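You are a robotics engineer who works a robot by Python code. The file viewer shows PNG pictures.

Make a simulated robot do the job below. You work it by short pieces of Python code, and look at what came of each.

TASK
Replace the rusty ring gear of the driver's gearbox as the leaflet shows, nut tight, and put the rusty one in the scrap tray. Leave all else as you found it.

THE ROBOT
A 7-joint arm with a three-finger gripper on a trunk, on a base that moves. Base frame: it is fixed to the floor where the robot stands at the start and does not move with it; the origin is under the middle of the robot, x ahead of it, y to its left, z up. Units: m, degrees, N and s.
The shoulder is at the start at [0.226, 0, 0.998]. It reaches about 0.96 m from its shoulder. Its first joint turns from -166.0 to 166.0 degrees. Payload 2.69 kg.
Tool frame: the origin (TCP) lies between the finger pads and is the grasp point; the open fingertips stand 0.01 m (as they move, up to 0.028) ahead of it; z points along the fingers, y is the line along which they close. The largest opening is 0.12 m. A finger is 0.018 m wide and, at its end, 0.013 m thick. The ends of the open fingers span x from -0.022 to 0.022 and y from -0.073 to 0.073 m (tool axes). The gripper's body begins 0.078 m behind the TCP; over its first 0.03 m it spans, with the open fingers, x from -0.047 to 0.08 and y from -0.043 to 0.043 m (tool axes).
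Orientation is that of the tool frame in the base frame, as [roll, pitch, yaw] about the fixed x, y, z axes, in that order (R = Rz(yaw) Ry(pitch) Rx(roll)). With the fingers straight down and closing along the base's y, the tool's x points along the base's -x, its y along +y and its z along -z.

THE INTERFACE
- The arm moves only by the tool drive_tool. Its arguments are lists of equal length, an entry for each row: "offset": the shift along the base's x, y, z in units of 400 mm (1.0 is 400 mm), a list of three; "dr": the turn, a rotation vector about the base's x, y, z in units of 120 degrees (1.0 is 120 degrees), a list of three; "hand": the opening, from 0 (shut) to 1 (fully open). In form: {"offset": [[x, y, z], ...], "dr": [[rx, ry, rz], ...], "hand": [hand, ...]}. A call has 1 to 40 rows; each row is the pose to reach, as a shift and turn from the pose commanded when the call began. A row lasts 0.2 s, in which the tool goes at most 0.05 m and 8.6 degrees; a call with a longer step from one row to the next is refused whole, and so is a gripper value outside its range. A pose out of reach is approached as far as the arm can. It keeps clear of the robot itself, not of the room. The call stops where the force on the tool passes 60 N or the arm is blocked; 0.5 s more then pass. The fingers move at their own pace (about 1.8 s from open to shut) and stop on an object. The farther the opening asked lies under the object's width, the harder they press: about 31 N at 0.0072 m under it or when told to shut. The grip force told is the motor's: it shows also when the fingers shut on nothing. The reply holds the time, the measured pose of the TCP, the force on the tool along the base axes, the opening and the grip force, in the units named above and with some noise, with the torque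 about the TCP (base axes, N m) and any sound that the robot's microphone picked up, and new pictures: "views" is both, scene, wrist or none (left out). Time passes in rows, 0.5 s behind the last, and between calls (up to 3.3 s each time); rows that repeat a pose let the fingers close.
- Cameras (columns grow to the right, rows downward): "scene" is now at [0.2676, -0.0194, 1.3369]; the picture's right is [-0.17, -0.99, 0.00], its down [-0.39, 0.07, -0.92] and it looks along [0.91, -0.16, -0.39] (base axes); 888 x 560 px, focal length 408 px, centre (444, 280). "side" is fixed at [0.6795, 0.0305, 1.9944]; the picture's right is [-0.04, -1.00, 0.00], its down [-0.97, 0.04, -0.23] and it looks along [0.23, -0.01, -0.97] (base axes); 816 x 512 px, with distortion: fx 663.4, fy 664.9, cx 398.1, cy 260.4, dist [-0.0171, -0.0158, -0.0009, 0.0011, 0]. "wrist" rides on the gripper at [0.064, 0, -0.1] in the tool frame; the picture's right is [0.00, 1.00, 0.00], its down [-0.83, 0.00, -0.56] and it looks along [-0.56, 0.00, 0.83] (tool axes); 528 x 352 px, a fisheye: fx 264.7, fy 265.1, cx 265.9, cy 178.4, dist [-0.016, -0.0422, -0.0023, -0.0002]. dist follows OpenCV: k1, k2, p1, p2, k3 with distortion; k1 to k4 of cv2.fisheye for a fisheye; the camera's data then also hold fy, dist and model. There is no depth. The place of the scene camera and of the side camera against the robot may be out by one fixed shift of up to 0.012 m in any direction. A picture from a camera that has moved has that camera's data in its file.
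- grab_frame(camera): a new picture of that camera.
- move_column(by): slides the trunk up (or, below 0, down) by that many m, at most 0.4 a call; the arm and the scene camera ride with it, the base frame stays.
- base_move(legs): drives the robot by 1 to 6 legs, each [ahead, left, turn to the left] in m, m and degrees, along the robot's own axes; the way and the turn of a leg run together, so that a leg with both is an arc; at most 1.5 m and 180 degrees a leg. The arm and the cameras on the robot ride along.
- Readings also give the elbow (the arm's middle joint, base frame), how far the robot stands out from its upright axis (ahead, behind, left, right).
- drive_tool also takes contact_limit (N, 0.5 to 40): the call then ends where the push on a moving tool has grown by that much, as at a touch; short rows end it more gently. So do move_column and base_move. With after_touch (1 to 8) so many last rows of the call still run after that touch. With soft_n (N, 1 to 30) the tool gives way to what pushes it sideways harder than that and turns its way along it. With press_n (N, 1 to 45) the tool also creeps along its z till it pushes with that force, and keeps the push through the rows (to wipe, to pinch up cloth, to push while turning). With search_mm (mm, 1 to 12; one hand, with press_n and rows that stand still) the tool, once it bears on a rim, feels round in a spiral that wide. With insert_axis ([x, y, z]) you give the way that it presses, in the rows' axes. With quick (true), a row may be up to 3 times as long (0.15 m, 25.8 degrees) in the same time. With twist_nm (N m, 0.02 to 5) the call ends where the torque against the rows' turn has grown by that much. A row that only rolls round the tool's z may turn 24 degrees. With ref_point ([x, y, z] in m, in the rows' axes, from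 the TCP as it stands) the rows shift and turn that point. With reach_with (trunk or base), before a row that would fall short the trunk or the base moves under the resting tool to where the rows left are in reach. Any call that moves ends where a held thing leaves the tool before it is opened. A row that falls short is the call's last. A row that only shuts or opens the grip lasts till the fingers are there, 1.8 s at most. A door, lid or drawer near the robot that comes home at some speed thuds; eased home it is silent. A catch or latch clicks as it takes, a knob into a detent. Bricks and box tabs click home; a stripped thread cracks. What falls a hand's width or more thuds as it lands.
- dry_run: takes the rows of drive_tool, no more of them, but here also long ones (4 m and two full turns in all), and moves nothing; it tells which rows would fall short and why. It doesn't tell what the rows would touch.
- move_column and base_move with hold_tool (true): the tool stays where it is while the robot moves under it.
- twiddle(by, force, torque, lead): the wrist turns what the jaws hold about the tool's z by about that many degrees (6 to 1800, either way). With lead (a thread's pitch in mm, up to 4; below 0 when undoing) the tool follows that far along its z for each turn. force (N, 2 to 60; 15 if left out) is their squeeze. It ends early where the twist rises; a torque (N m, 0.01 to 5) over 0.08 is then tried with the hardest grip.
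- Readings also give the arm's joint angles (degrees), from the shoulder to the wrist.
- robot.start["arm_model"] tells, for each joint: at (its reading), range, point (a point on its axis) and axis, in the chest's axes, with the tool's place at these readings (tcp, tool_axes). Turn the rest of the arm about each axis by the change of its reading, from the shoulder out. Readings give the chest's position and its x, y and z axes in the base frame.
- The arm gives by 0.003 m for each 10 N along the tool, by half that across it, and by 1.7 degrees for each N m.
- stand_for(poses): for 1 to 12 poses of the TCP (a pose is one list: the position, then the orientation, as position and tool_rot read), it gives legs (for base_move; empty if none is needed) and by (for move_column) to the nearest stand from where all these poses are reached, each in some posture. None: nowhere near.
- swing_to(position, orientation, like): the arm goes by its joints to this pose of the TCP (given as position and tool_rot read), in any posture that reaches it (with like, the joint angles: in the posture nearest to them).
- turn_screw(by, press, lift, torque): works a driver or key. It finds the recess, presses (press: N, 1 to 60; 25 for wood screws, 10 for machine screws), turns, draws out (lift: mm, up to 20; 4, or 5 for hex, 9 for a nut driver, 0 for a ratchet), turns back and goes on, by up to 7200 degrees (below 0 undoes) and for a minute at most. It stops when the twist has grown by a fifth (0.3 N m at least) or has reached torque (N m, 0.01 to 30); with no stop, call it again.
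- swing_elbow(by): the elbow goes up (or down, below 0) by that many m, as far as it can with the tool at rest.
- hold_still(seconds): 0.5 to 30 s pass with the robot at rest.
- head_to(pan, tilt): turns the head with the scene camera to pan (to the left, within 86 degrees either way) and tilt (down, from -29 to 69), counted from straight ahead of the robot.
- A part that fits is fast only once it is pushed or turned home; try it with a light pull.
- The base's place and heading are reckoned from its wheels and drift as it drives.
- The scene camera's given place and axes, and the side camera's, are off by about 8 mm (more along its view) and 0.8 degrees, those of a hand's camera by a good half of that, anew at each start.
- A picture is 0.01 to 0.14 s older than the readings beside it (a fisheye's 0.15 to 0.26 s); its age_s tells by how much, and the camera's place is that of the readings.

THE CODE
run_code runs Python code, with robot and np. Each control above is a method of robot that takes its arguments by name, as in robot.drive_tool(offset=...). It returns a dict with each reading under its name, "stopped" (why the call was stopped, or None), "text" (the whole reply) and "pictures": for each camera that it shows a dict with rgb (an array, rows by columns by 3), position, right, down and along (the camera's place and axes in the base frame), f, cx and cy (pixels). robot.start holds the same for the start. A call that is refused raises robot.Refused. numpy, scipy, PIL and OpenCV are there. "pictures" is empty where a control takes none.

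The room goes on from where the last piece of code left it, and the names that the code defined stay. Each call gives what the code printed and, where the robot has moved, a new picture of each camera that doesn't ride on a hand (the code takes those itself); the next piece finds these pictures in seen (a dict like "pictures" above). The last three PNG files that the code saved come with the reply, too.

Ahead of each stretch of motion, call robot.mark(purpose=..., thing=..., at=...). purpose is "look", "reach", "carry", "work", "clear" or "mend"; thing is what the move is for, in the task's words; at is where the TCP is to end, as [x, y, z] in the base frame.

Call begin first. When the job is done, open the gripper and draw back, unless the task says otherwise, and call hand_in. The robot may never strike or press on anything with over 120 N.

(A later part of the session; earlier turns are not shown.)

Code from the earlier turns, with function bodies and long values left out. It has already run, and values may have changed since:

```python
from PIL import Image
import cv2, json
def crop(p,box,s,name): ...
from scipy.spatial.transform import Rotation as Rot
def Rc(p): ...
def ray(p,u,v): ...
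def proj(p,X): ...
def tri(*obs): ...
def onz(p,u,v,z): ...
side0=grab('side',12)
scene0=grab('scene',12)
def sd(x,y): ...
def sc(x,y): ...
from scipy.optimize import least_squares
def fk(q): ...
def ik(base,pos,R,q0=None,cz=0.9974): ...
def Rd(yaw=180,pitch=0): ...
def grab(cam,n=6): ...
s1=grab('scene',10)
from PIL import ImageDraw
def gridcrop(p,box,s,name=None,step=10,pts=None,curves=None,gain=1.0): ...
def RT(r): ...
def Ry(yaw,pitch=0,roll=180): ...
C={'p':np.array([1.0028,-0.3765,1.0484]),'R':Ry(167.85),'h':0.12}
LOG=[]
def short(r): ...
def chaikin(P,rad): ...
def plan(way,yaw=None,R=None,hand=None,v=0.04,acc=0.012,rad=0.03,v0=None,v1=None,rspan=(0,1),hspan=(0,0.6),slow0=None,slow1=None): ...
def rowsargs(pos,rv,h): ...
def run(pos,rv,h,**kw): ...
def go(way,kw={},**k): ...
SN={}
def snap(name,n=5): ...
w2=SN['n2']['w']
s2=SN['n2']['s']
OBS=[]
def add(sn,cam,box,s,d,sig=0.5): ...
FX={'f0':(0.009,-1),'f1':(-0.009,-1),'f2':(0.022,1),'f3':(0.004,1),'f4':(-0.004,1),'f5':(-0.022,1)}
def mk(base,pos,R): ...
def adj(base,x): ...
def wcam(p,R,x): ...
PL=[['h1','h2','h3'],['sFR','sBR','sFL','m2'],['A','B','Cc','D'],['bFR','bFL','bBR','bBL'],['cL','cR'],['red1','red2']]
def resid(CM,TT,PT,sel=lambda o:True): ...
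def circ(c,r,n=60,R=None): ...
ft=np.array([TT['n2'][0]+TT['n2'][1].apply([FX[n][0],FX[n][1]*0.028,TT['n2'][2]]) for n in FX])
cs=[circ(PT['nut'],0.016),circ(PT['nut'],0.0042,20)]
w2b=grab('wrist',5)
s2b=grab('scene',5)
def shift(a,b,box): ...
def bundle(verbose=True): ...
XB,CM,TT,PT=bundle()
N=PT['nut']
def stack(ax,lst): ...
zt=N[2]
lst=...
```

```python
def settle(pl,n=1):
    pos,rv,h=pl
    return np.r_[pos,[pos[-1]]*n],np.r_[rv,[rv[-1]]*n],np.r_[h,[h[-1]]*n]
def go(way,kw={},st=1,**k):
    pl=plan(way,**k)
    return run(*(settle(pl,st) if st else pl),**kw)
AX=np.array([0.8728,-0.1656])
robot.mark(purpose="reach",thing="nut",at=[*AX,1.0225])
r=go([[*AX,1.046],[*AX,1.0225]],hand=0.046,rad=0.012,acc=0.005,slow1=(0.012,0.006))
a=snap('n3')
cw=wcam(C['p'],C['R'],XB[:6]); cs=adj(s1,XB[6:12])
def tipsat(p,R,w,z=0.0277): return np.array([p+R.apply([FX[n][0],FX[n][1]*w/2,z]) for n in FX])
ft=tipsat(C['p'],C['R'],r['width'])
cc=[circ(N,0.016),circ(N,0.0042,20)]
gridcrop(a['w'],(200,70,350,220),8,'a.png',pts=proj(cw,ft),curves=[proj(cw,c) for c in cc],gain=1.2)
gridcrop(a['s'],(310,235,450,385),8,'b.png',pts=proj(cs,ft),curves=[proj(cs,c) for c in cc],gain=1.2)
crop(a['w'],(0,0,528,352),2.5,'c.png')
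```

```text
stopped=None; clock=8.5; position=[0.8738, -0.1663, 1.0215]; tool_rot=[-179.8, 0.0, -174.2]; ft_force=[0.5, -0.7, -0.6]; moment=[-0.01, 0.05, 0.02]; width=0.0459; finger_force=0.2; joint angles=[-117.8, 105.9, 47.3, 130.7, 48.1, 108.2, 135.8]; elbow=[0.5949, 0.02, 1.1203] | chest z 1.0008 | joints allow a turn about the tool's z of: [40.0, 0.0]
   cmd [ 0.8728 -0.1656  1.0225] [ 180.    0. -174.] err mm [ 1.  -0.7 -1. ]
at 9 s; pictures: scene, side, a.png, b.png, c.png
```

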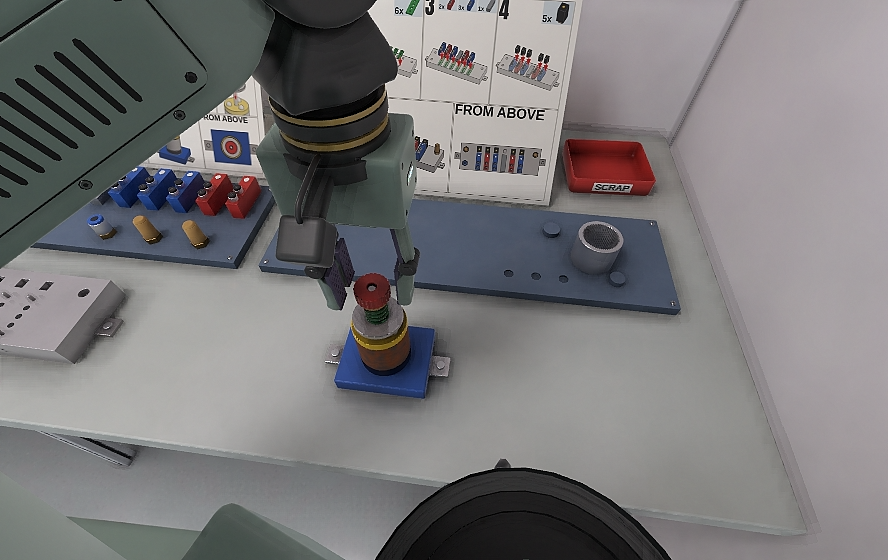

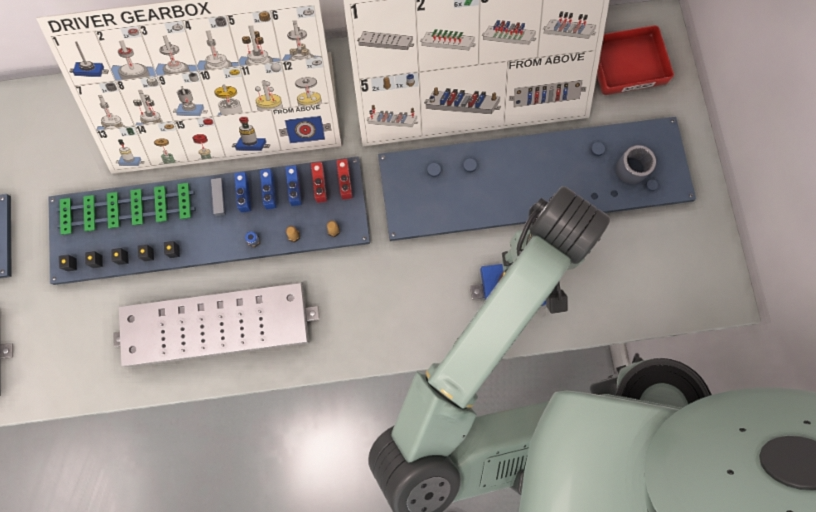

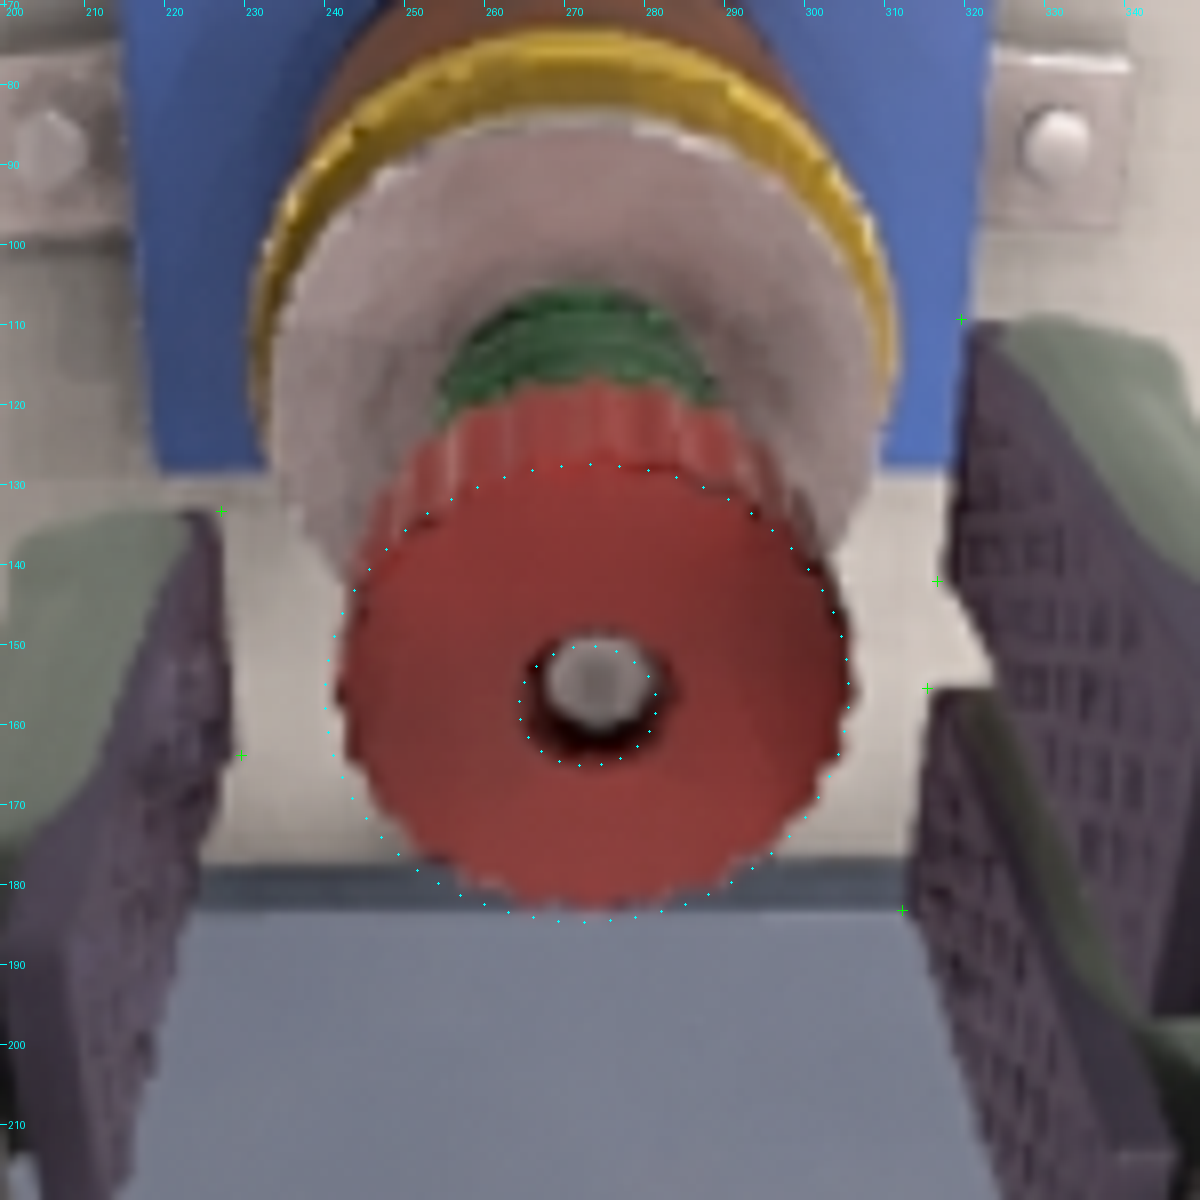

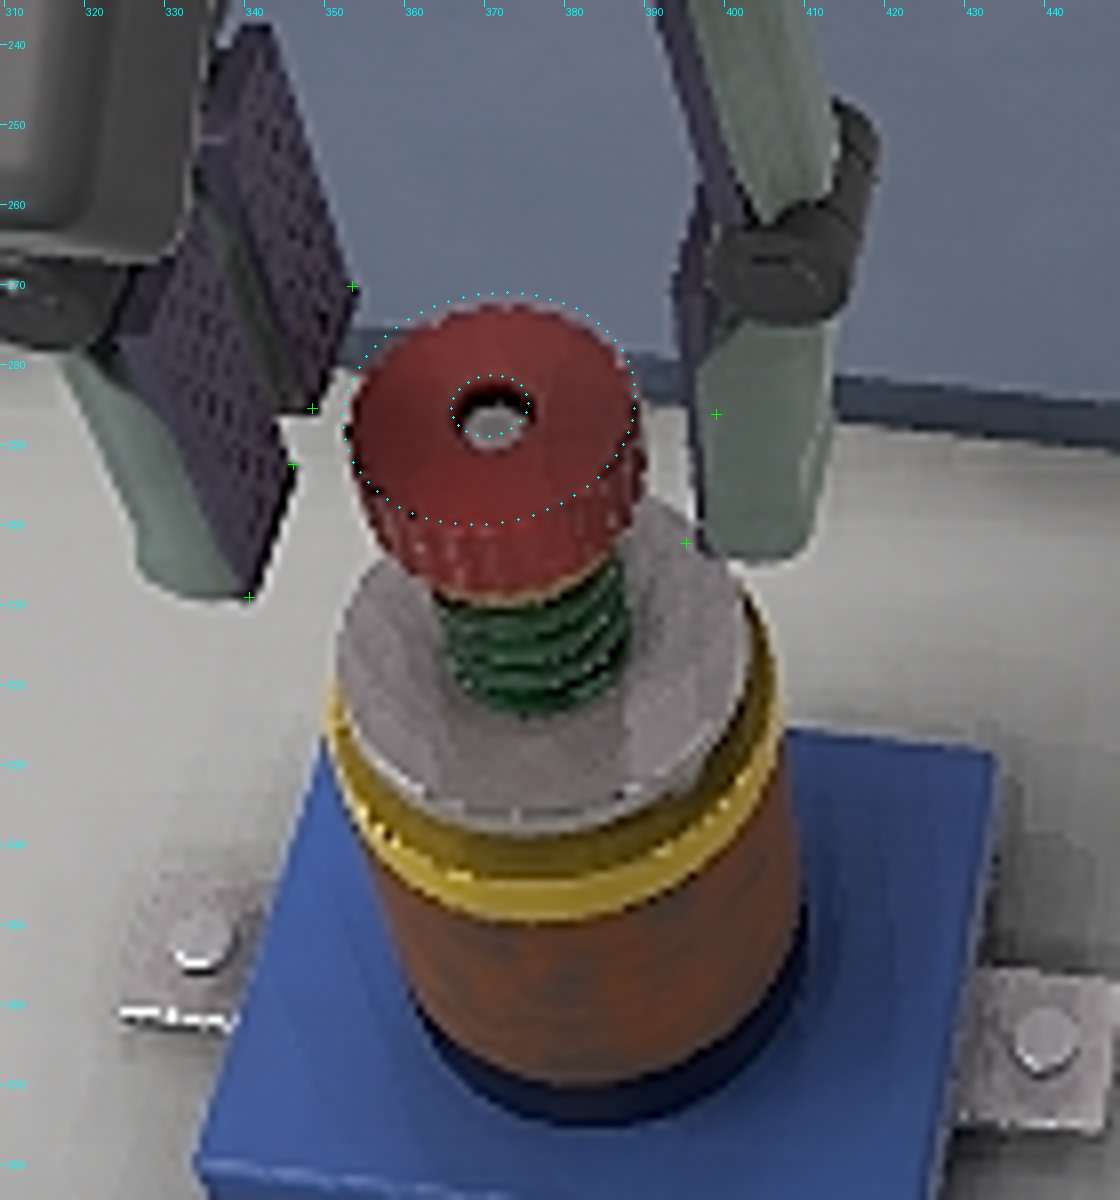

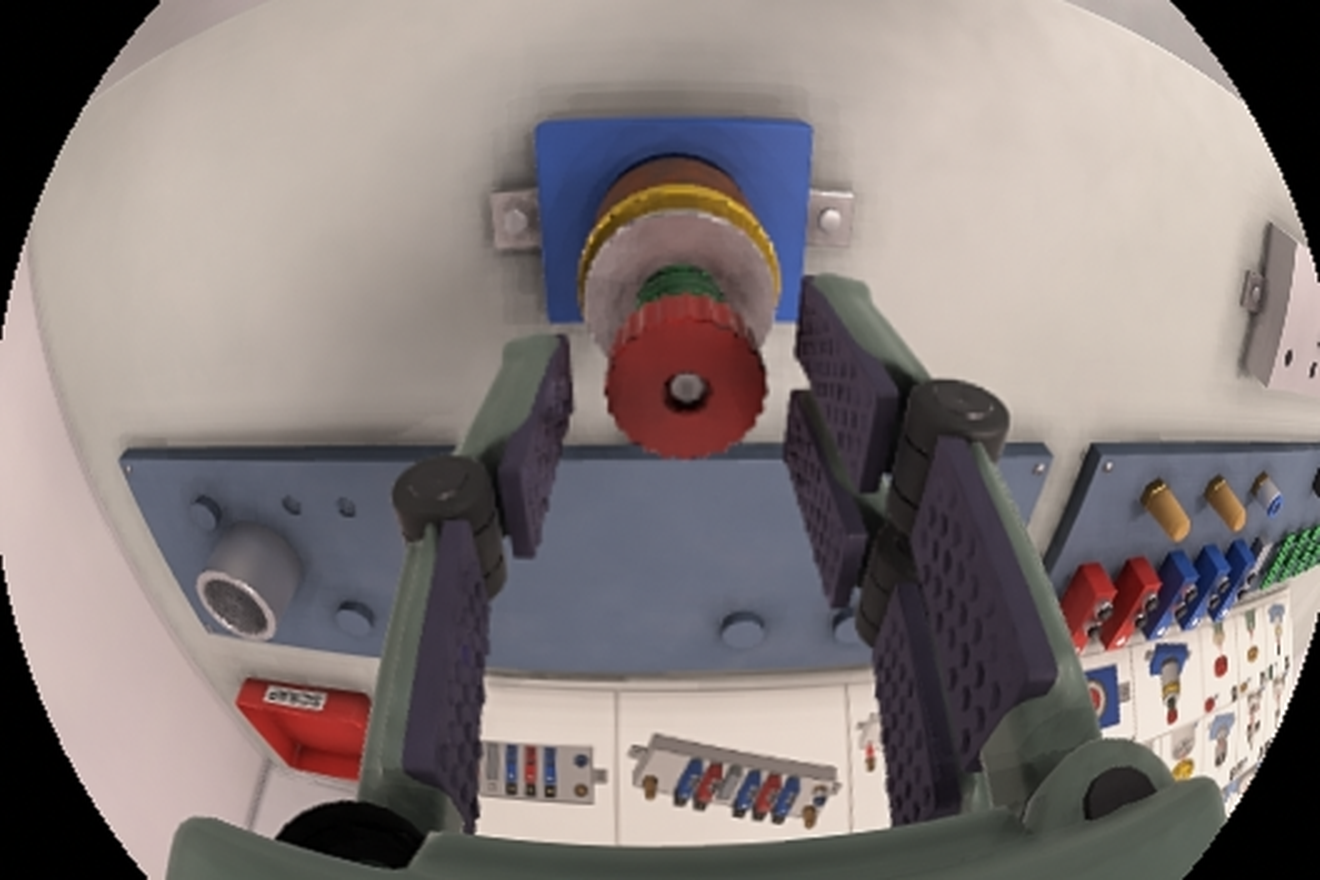

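```python
def montage(p,cam,names,name,P=None,half=12,s=10,cols=5,gain=1.2):
    P=P or PT; out=[]; base={}
    for n in names:
        u,v=proj(cam,P[n])[0]
        if not(half<u<p['rgb'].shape[1]-half and half<v<p['rgb'].shape[0]-half): continue
        b=(int(round(u))-half,int(round(v))-half,int(round(u))+half+1,int(round(v))+half+1)
        im=gridcrop(p,b,s,step=0,pts=[(u,v)],gain=gain); ImageDraw.Draw(im).text((3,3),n,fill=(255,255,0)); out.append(im); base[n]=(u,v)
    W=out[0].width; M=Image.new('RGB',(W*cols,W*((len(out)+cols-1)//cols)))
    for i,im in enumerate(out): M.paste(im,(W*(i%cols),W*(i//cols)))
    M.save(name); 
    for i,(n,(u,v)) in enumerate(base.items()): print(n,'cross at',round(W*(i%cols)+(u-round(u)+half+.5)*s),round(W*(i//cols)+(v-round(v)+half+.5)*s),end='; ')
    return {n:(int(round(u))-half-W*(i%cols)/s,int(round(v))-half-W*(i//cols)/s) for i,(n,(u,v)) in enumerate(base.items())}
MB=montage(SN['n3']['w'],cw,['bFR','bFL','bBR','cR','cL','sFR','h3','h2','D','Cc','B','sFL','m2','red1','red2'],'a.png')
b=proj(cw,PT['ring'])[0]; gridcrop(SN['n3']['w'],(70,215,120,265),14,'b.png',curves=[proj(cw,circ(PT['ring'],0.027))],pts=[b])
print(SN['n3']['s']['position'],SN['n3']['w']['position'])
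```

```text
bFR cross at 122 126; bFL cross at 378 126; bBR cross at 630 129; cR cross at 877 124; cL cross at 1122 126; sFR cross at 129 373; h3 cross at 375 377; h2 cross at 622 376; D cross at 874 376; Cc cross at 1121 371; B cross at 126 625; sFL cross at 374 620; m2 cross at 630 623; red1 cross at 873 629; red2 cross at 1128 621; [ 0.6793 -0.2785  1.2867] [ 0.8099 -0.1707  1.1227]
at 9 s; pictures: a.png, b.png
```

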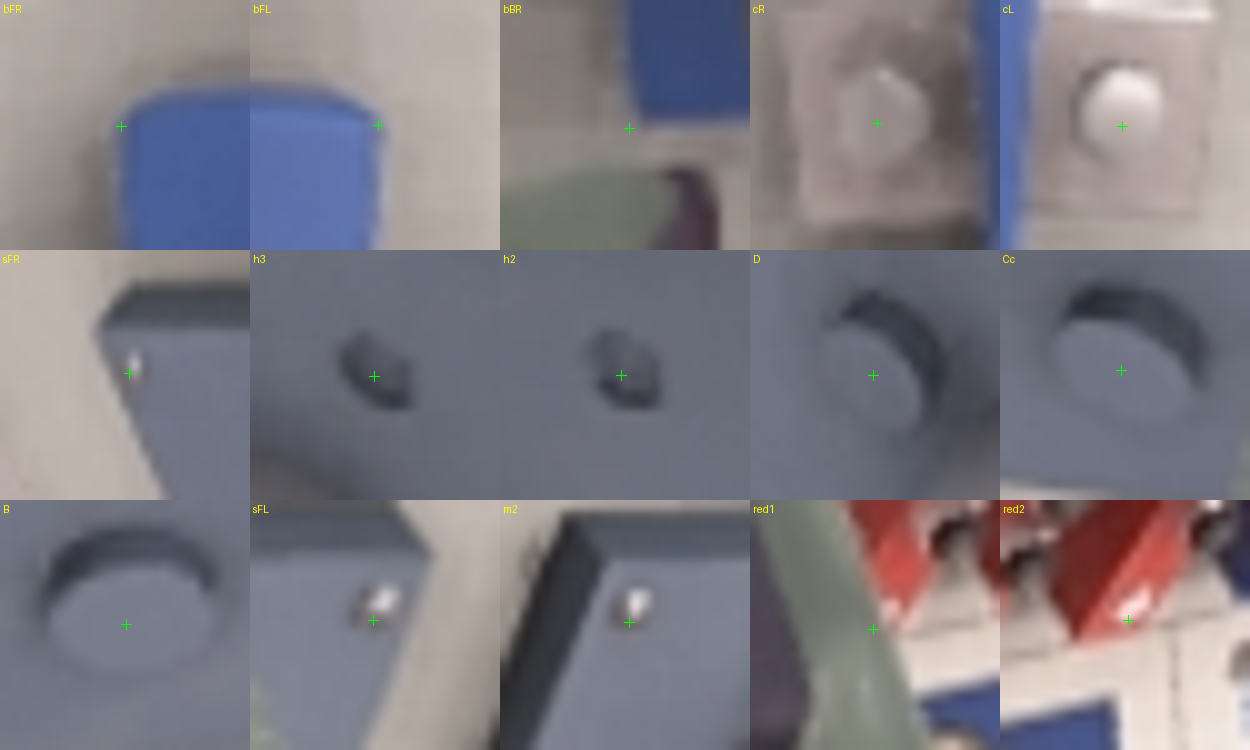

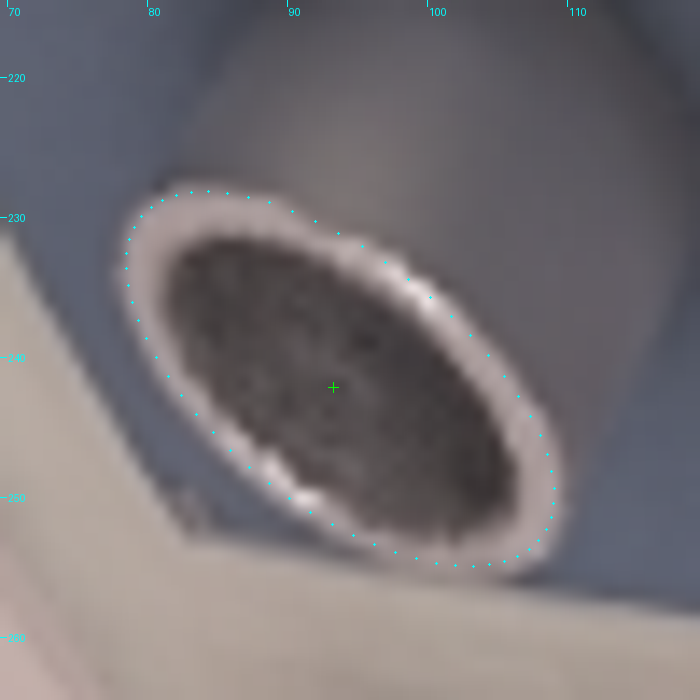

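```python
def addm(sn,cam,MB,d,s=10,sig=0.5):
    for k,(x,y) in d.items(): OBS.append((sn,cam,k,MB[k][0]+x/s-.5,MB[k][1]+y/s-.5,sig))
addm('n3','w',MB,dict(bFR=(123,121),bFL=(380,120),bBR=(634,123),cR=(884,120),cL=(1123,118),sFR=(131,370),h3=(376,371),h2=(624,370),D=(873,374),Cc=(1125,371),B=(131,620),sFL=(376,610),m2=(632,610),red2=(1133,608)))
add('n3','w',(70,215),14,dict(ring=(339,385)))
add('n3','w',(200,70),8,dict(nut=(598,700)),0.4)
add('n3','w',(200,70),8,dict(f0=(218,513),f2=(966,322),f3=(943,582),f4=(930,690),f5=(907,912)),0.8)
add('n3','s',(310,235),8,dict(nut=(496,418),bFL=(196,1165),bBR=(998,757),cL=(200,938),cR=(1046,1036)))
add('n3','s',(310,235),8,dict(f2=(256,601),f3=(299,470),f4=(317,412),f5=(359,293),f0=(696,550)),0.8)
import inspect
def scam(s,x=None):
    x=XB if x is None else x
    c=adj(s1,x[6:12]); c['position']=c['position']+[0,0,s['position'][2]-1.2848]; return c
def bundle(verbose=True):
    names=sorted({o[2] for o in OBS if o[2] not in FX}); sns=sorted({o[0] for o in OBS if o[0]!='x'})
    def cams(x):
        T={}
        for i,s in enumerate(sns):
            e=x[24+7*i:31+7*i]; T[s]=(SN[s]['p']+e[:3],Rot.from_rotvec(e[3:6])*SN[s]['R'],e[6])
        cm={('x','side'):adj(side0,x[12:18]),('x','s0'):adj(scene0,x[18:24])}
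        for s in sns: cm[(s,'w')]=wcam(T[s][0],T[s][1],x[:6]); cm[(s,'s')]=scam(SN[s]['s'],x)
        return cm,T
    n0=24+7*len(sns); x0=np.zeros(n0+3*len(names)); x0[:24]=XB[:24]
    for i,s in enumerate(sns): x0[30+7*i]=0.01 if SN[s]['h']>0.11 else 0.0275
    cm,T=cams(x0)
    for j,n in enumerate(names): x0[n0+3*j:n0+3*j+3]=PT[n] if n in PT else tri(*[(cm[(o[0],o[1])],o[3],o[4]) for o in OBS if o[2]==n])[0]
    G={}
    for i,o in enumerate(OBS): G.setdefault(o[:2],[]).append(i)
    UV=np.array([o[3:5] for o in OBS]); SG=np.array([o[5] for o in OBS])
    def f(x):
        cm,T=cams(x); P={n:x[n0+3*j:n0+3*j+3] for j,n in enumerate(names)}; rr=np.zeros((len(OBS),2))
        for (s,c),ii in G.items():
            Rm=T[s][1].as_matrix() if s!='x' else None
            X=[T[s][0]+Rm@[FX[OBS[i][2]][0],FX[OBS[i][2]][1]*(SN[s]['r']['width']/2+0.0002),T[s][2]] if OBS[i][2] in FX else P[OBS[i][2]] for i in ii]
            rr[ii]=(proj(cm[(s,c)],X)-UV[ii])/SG[ii,None]
        res=list(rr.ravel())
        res+=list(x[:3]/0.004)+list(x[3:6]/0.008)+list(x[6:9]/0.012)+list(x[9:12]/0.014)+list(x[12:15]/0.02)+list(x[15:18]/0.02)+list(x[18:21]/0.02)+list(x[21:24]/0.02)
        for i,s in enumerate(sns):
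            e=x[24+7*i:31+7*i]; res+=list(e[:3]/SN[s].get('sp',0.0005))+list(e[3:6]/SN[s].get('sr',0.002))+[(e[6]-0.01)/0.0005 if SN[s]['h']>0.11 else (e[6]-0.0276)/0.0006]
        for g in PL:
            z=np.array([P[n][2] for n in g]); res+=list((z-z.mean())/0.0002)
        res+=[(T['n2'][2]-T['n2w'][2])/0.0001]
        return np.array(res)
    sol=least_squares(f,x0,x_scale=0.001,loss='soft_l1',f_scale=1.5); x=sol.x
    cov=np.sqrt(np.diag(np.linalg.inv(sol.jac.T@sol.jac)))
    cm,T=cams(x); P={n:x[n0+3*j:n0+3*j+3] for j,n in enumerate(names)}
    if verbose:
        print('rms',np.sqrt(np.mean(sol.fun[:2*len(OBS)]**2)))
        for k,nm in enumerate(['wrist','scene']): print(nm,(x[6*k:6*k+3]*1000).round(1),np.degrees(x[6*k+3:6*k+6]).round(2),'+-',(cov[6*k:6*k+3]*1000).round(1),np.degrees(cov[6*k+3:6*k+6]).round(2))
        for i,s in enumerate(sns): e=x[24+7*i:31+7*i]; print(s,(e[:3]*1000).round(1),np.degrees(e[3:6]).round(2),'tipz',round(e[6]*1000,1),'w',SN[s]['r']['width'])
        for j,n in enumerate(names): print(n,P[n],(cov[n0+3*j:n0+3*j+3]*1000).round(1))
        for i,o in enumerate(OBS):
            if np.hypot(*sol.fun[2*i:2*i+2])>2: print('  outlier',o[:3],(sol.fun[2*i:2*i+2]*o[5]).round(1))
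    return x,cm,T,P
XB,CM,TT,PT=bundle()
print('nut in tool',TT['n3'][1].inv().apply(PT['nut']-TT['n3'][0])*1000)
```

```text
rms 0.3909516854372745
wrist [ 0.1 -3.7  5.7] [-0.33  0.11  0.2 ] +- [0.5 0.4 0.6] [0.25 0.17 0.12]
scene [-3.7  3.6  9.8] [-0.4   0.25 -0.51] +- [1.4 1.5 1.4] [0.25 0.19 0.12]
n1 [-0.   0.1 -0. ] [-0.04 -0.    0.06] tipz 10.0 w 0.1199
n2 [-0.1  0.2 -0. ] [ 0.01  0.01 -0.01] tipz 27.6 w 0.0561
n2w [ 1.9 -2.9 -0.9] [ 0.14  0.17 -0.57] tipz 27.6 w 0.0561
n3 [ 0.1 -0.2  0. ] [ 0.03 -0.03 -0.03] tipz 27.6 w 0.0459
A [ 1.0848 -0.0382  0.8791] [1.7 1.6 1.4]
B [ 1.0912 -0.1031  0.8791] [1.5 1.  1.4]
Cc [ 1.116  -0.3345  0.8791] [1.5 0.9 1.4]
D [ 1.0453 -0.4245  0.8791] [1.2 1.  1.4]
bBL [ 0.9056 -0.1127  0.8775] [1.  0.9 1.5]
bBR [ 0.9163 -0.211   0.8774] [1.  0.6 1.5]
bFL [ 0.8283 -0.1206  0.8774] [0.8 0.8 1.5]
bFR [ 0.8389 -0.2188  0.8775] [0.8 0.6 1.5]
cL [ 0.8658 -0.104   0.8658] [0.9 0.9 1.7]
cR [ 0.8788 -0.2273  0.8658] [0.9 0.6 1.7]
h1 [ 1.0256 -0.2855  0.8722] [1.2 0.7 1.3]
h2 [ 1.0292 -0.3213  0.8722] [1.2 0.7 1.3]
h3 [ 1.0329 -0.3572  0.8722] [1.2 0.8 1.3]
m2 [0.9631 0.0867 0.8731] [1.5 2.5 1.7]
nut [ 0.8728 -0.1652  1.0036] [0.9 0.5 1.4]
red1 [1.0905 0.1232 0.9   ] [4.6 5.  4.3]
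red2 [1.0858 0.1677 0.9   ] [4.6 5.8 4.3]
ring [ 1.077  -0.392   0.9151] [1.4 0.9 1.6]
sBR [ 1.1676 -0.4785  0.8731] [2.  1.4 1.7]
sFL [0.9686 0.0363 0.8731] [1.5 2.  1.7]
sFR [ 1.0249 -0.4939  0.8731] [1.3 1.3 1.7]
nut in tool [ 0.0732  0.5929 18.9786]
at 9 s; pictures: none, as the robot has not moved
```

```python
def grip(w,n=3,to=None,**kw):
    p=C['p'] if to is None else np.array(to,float)
    return run([p]*n,np.zeros((n,3)),[w]*n,**kw)
AX=np.array([0.8727,-0.1650])
robot.mark(purpose="reach",thing="nut",at=[*AX,1.0215])
r=grip(0.028,n=3,to=[*AX,1.0215])
a=snap('n4')
robot.mark(purpose="work",thing="nut",at=[*AX,1.023])
r=robot.twiddle(by=-360,force=20,torque=1.0,lead=-1.5); print(r['text']); C['r']=r
b=snap('n5')
gridcrop(a['w'],(200,70,350,220),7,'a.png',gain=1.2)
gridcrop(b['w'],(200,70,350,220),7,'b.png',gain=1.2)
gridcrop(b['s'],(310,235,450,385),7,'c.png',gain=1.2)
```

```text
stopped=None; clock=9.2; position=[0.8728, -0.166, 1.0219]; tool_rot=[-179.7, 0.1, -174.3]; ft_force=[1.2, -3.5, 0.7]; moment=[-0.06, 0.0, -0.02]; width=0.0304; finger_force=6.0; joint angles=[-117.8, 105.7, 47.4, 130.8, 48.2, 108.2, 135.9]; elbow=[0.5935, 0.022, 1.1209] | chest z 1.0008 | mean force: [0.0, -2.45, 0.16] / joints allow a turn about the tool's z of: [40.0, 0.0]
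   cmd [ 0.8727 -0.165   1.0215] [ 180.    0. -174.] err mm [ 0.1 -1.   0.4]
clock: 11.2
position: [0.8728, -0.1661, 1.022]
tool_rot: [-180.0, 0.0, -174.1]
ft_force: [0.9, 0.0, 0.1]
mean force: [0.23, -0.05, 0.04]
moment: [0.06, 0.0, 0.0]
width: 0.0304
finger_force: 28.6
joint angles: [-117.8, 105.8, 47.4, 130.9, 48.2, 108.2, 135.6]
elbow: [0.5944, 0.0209, 1.1215]
trunk travel left (down, up): [-0.575, 0.038]
robot x, y, heading: [0.44, -0.2666, -11.9]
stands out: [0.452, 0.306, 0.39, 0.306]
chest position: [0.5628, -0.292, 1.0008]
chest axes: [[0.9777, -0.2101, 0.0], [0.2101, 0.9777, 0.0], [0.0, 0.0, 1.0]]
head pan, tilt: [24.9, 52.1]
fingers rolled: 0.0
strokes: 0
stopped: the wrist has no room to roll
at 11 s; pictures: scene, side, a.png, b.png, c.png
```

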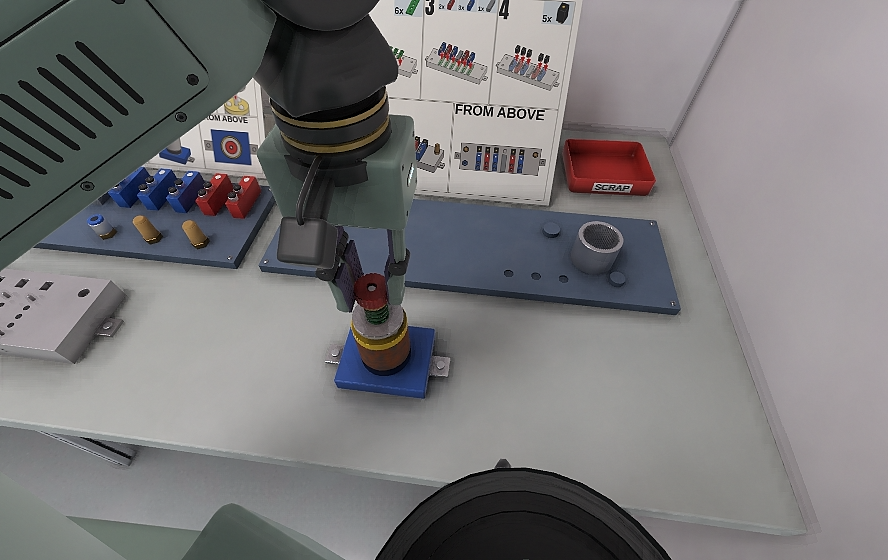

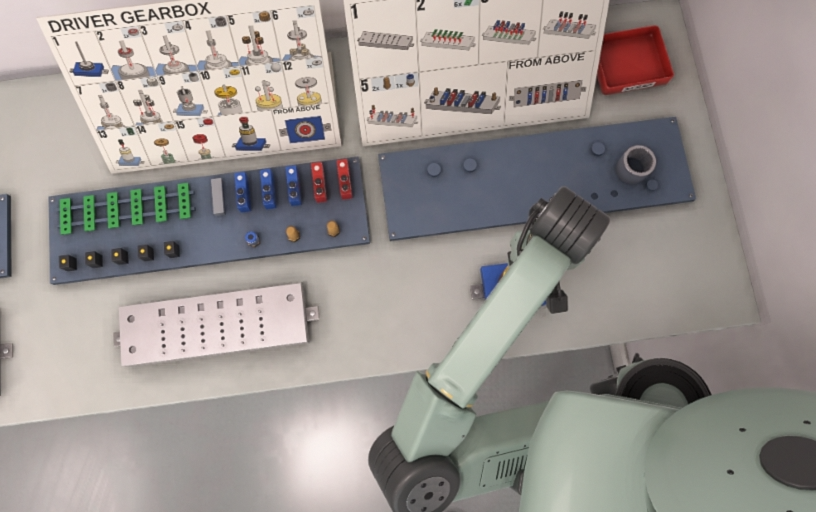

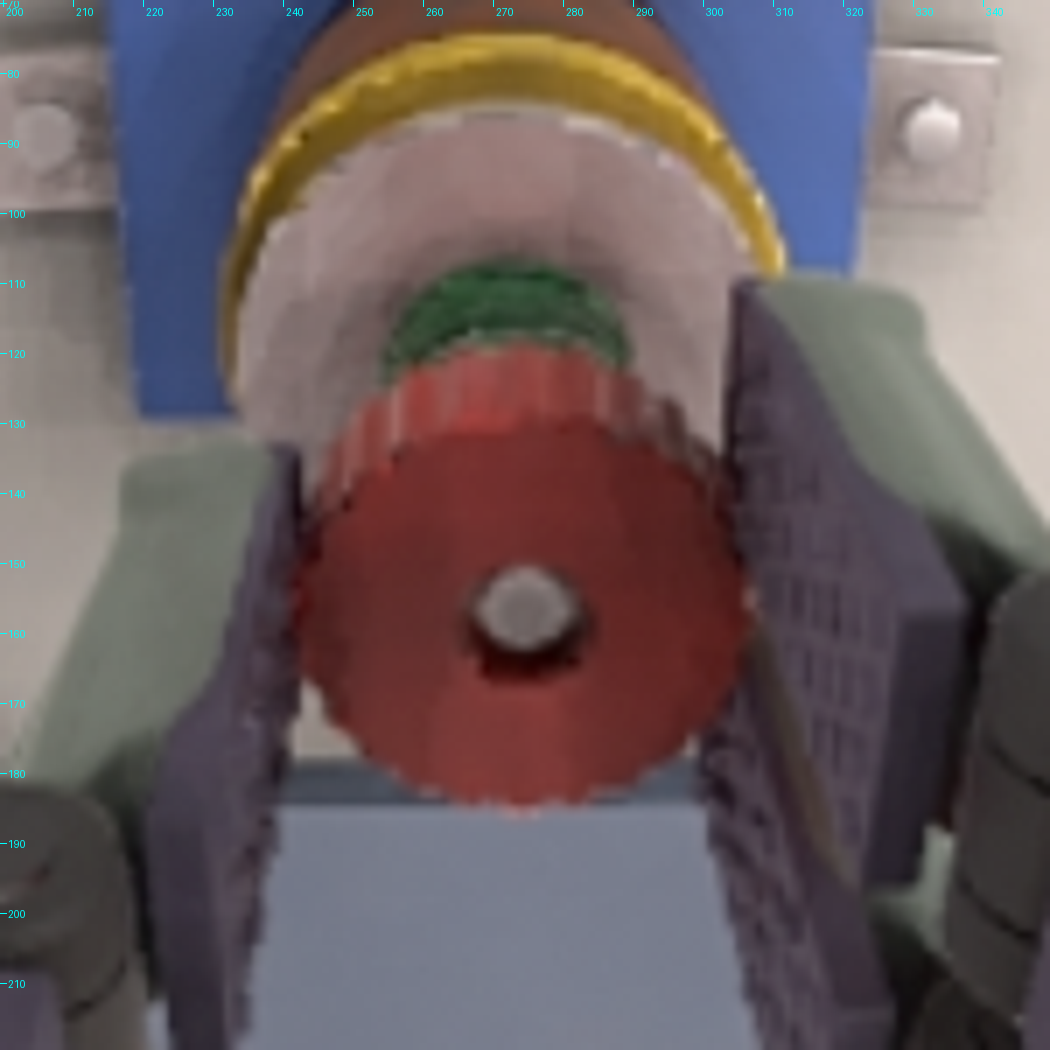

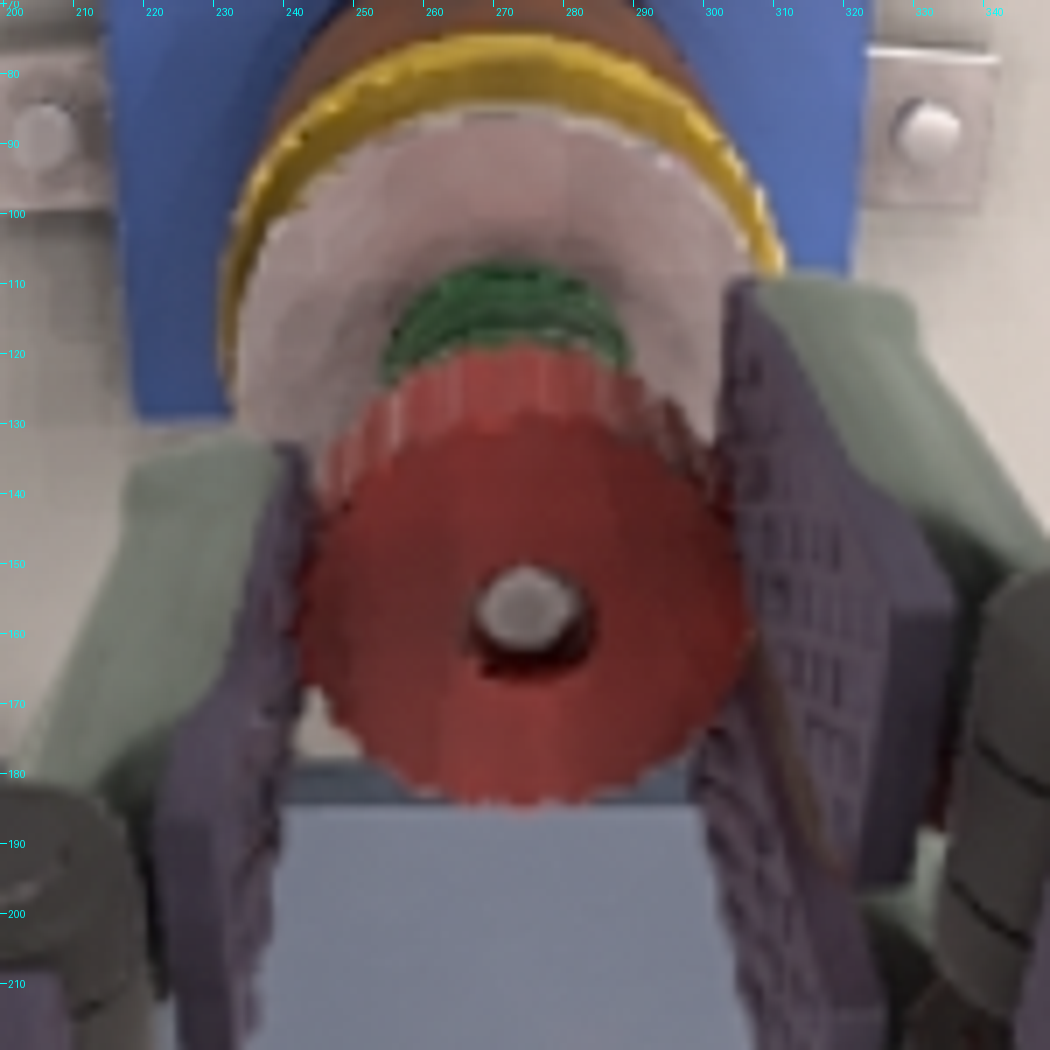

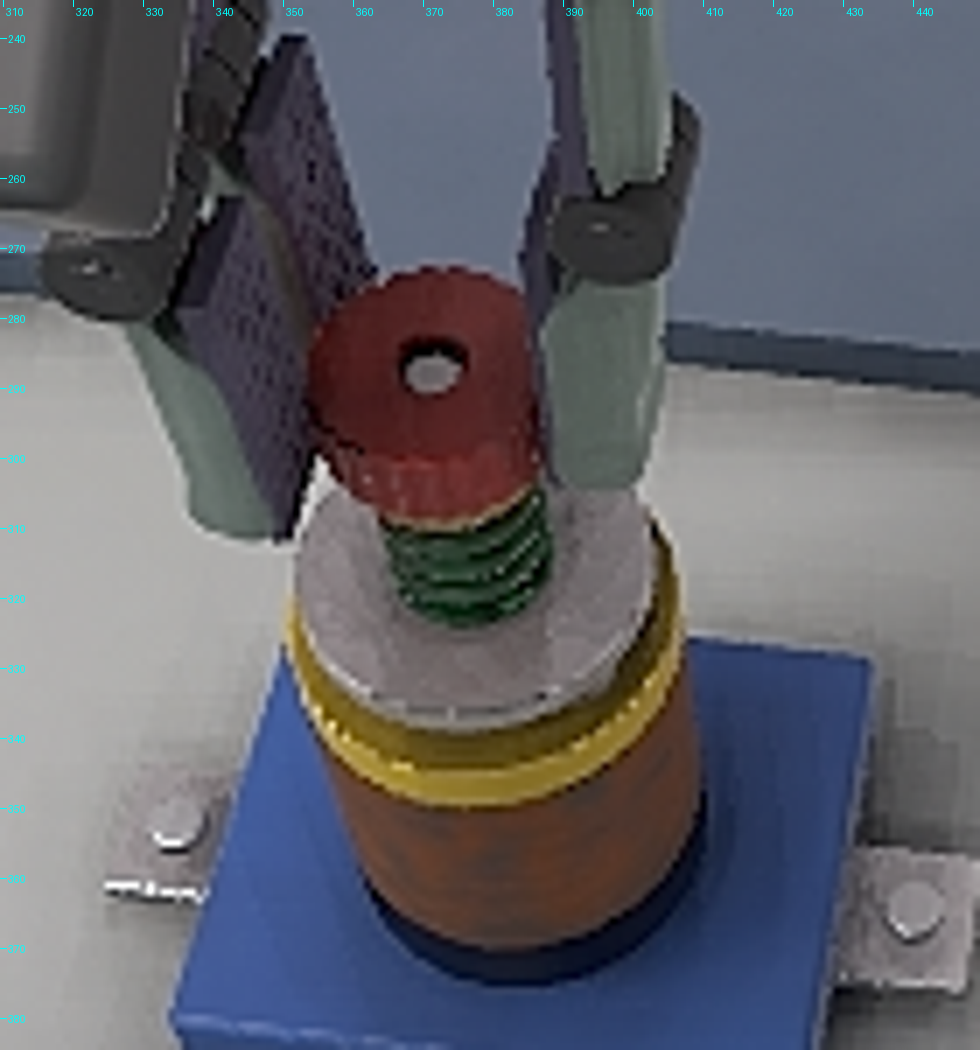

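```python
for sgn in (1,-1):
    ang=sgn*np.arange(10,361,10)
    d=robot.dry_run(offset=[[0,0,0]]*len(ang),dr=[[0,0,a/120] for a in ang],hand=[0.2]*len(ang)); print(sgn,d['text'][:1500]); print()
print(LOG[-1][1]['text'])
```

```text
1 would fall short: row 32, 33, 34, 35, 36 (row 32: the arm would meet the robot's body; short by 0.0 m and 10.0 degrees; another posture of the arm reaches the last pose; with reach_with the robot looks for a place from which the rows are in reach)

-1 would fall short: row 5, 6, 7, 8, 9, 10, 11, 12, 13, 14, 15, 16, 17, 18, 19, 20, 21, 22, 23 (row 5: joint 6, 7 at its end (1 is at the shoulder); short by 0.002 m and 6.0 degrees; another posture of the arm reaches the last pose; with reach_with the robot looks for a place from which the rows are in reach)

clock: 9.2
position: [0.8728, -0.166, 1.0219]
tool_rot: [-179.7, 0.1, -174.3]
ft_force: [1.2, -3.5, 0.7]
mean force: [0.0, -2.45, 0.16]
moment: [-0.06, 0.0, -0.02]
width: 0.0304
finger_force: 6.0
joint angles: [-117.8, 105.7, 47.4, 130.8, 48.2, 108.2, 135.9]
elbow: [0.5935, 0.022, 1.1209]
joints allow a turn about the tool's z of: [40.0, 0.0]
trunk travel left (down, up): [-0.575, 0.038]
robot x, y, heading: [0.44, -0.2667, -11.9]
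stands out: [0.452, 0.306, 0.39, 0.306]
chest position: [0.5628, -0.2922, 1.0008]
chest axes: [[0.9777, -0.2102, 0.0], [0.2102, 0.9777, 0.0002], [0.0, -0.0002, 1.0]]
head pan, tilt: [24.9, 52.1]
at 11 s; pictures: scene, side
```

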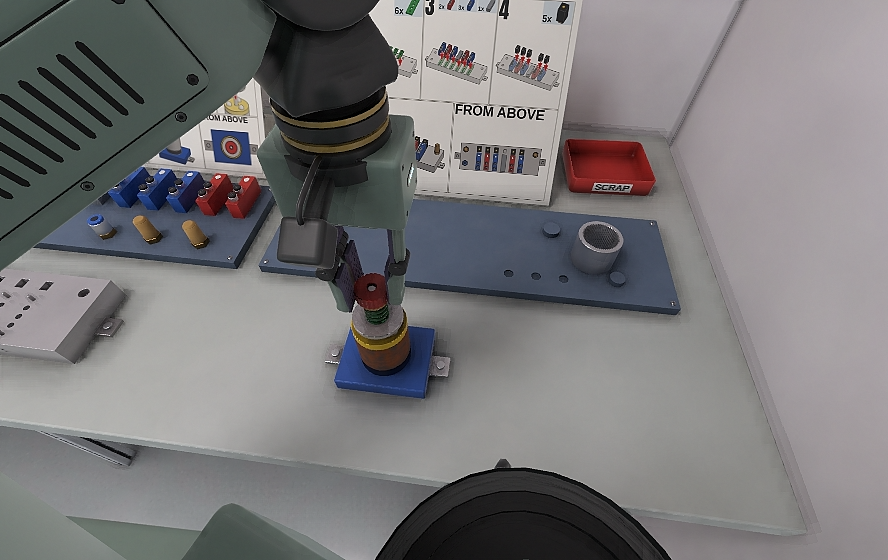

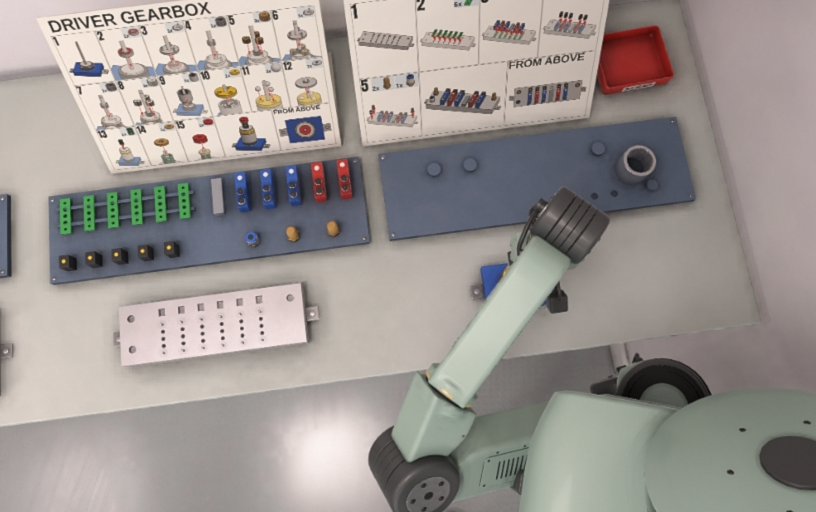

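```python
def rollprof(total,vmax=23.0,acc=9.0,v0=None):
    A=abs(total); g=np.linspace(0,A,2000); vv=np.minimum(vmax,np.minimum(np.sqrt(2*(v0 or acc)*g+1),np.sqrt(2*acc*(A-g)+1)))
    t=np.r_[0,np.cumsum(np.diff(g)/(0.5*(vv[1:]+vv[:-1])))]; n=int(np.ceil(t[-1]))
    return np.sign(total)*np.interp(np.arange(1,n+1)/n*t[-1],t,g)
def stroke(total,dz=0.0,h=None,pre=0,post=0,hpost=None,vmax=23.0,acc=9.0,v0=None,dxy=(0,0),**kw):
    h=C['h'] if h is None else h
    a=np.r_[[0.]*pre,rollprof(total,vmax,acc,v0),[total]*post]
    pos=C['p']+np.outer(a/total,[dxy[0],dxy[1],dz]); rv=np.outer(a,[0,0,1.]); hh=np.full(len(a),h)
    if hpost is not None and post: hh[-post:]=hpost
    return run(pos,rv,hh,**kw)
C['h']=0.022
robot.mark(purpose="work",thing="nut",at=[*AX,1.0227])
try:
    r=stroke(280,dz=0.0012,post=2,v0=4.0,twist_nm=1.5)
except robot.Refused as e: print('refused',e)
b=snap('n6')
gridcrop(b['w'],(200,70,350,220),7,'a.png',gain=1.2)
gridcrop(b['s'],(310,235,450,385),7,'b.png',gain=1.2)
```

```text
stopped=None; clock=14.9; position=[0.8736, -0.167, 1.022]; tool_rot=[-179.9, 0.3, 105.9]; ft_force=[0.7, -4.9, -2.0]; moment=[-0.1, -0.03, -0.03]; width=0.0297; finger_force=27.5; joint angles=[-118.3, 106.8, 47.4, 130.3, 47.5, 107.6, -143.6]; elbow=[0.5945, 0.0201, 1.1245] | chest z 0.9972 | mean force: [0.78, -3.86, -2.85] / joints allow a turn about the tool's z of: [320.0, 0.0]
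   cmd [ 0.8727 -0.165   1.0227] [-180.    0.  106.] err mm [ 0.9 -2.  -0.7]
at 15 s; pictures: scene, side, a.png, b.png
```

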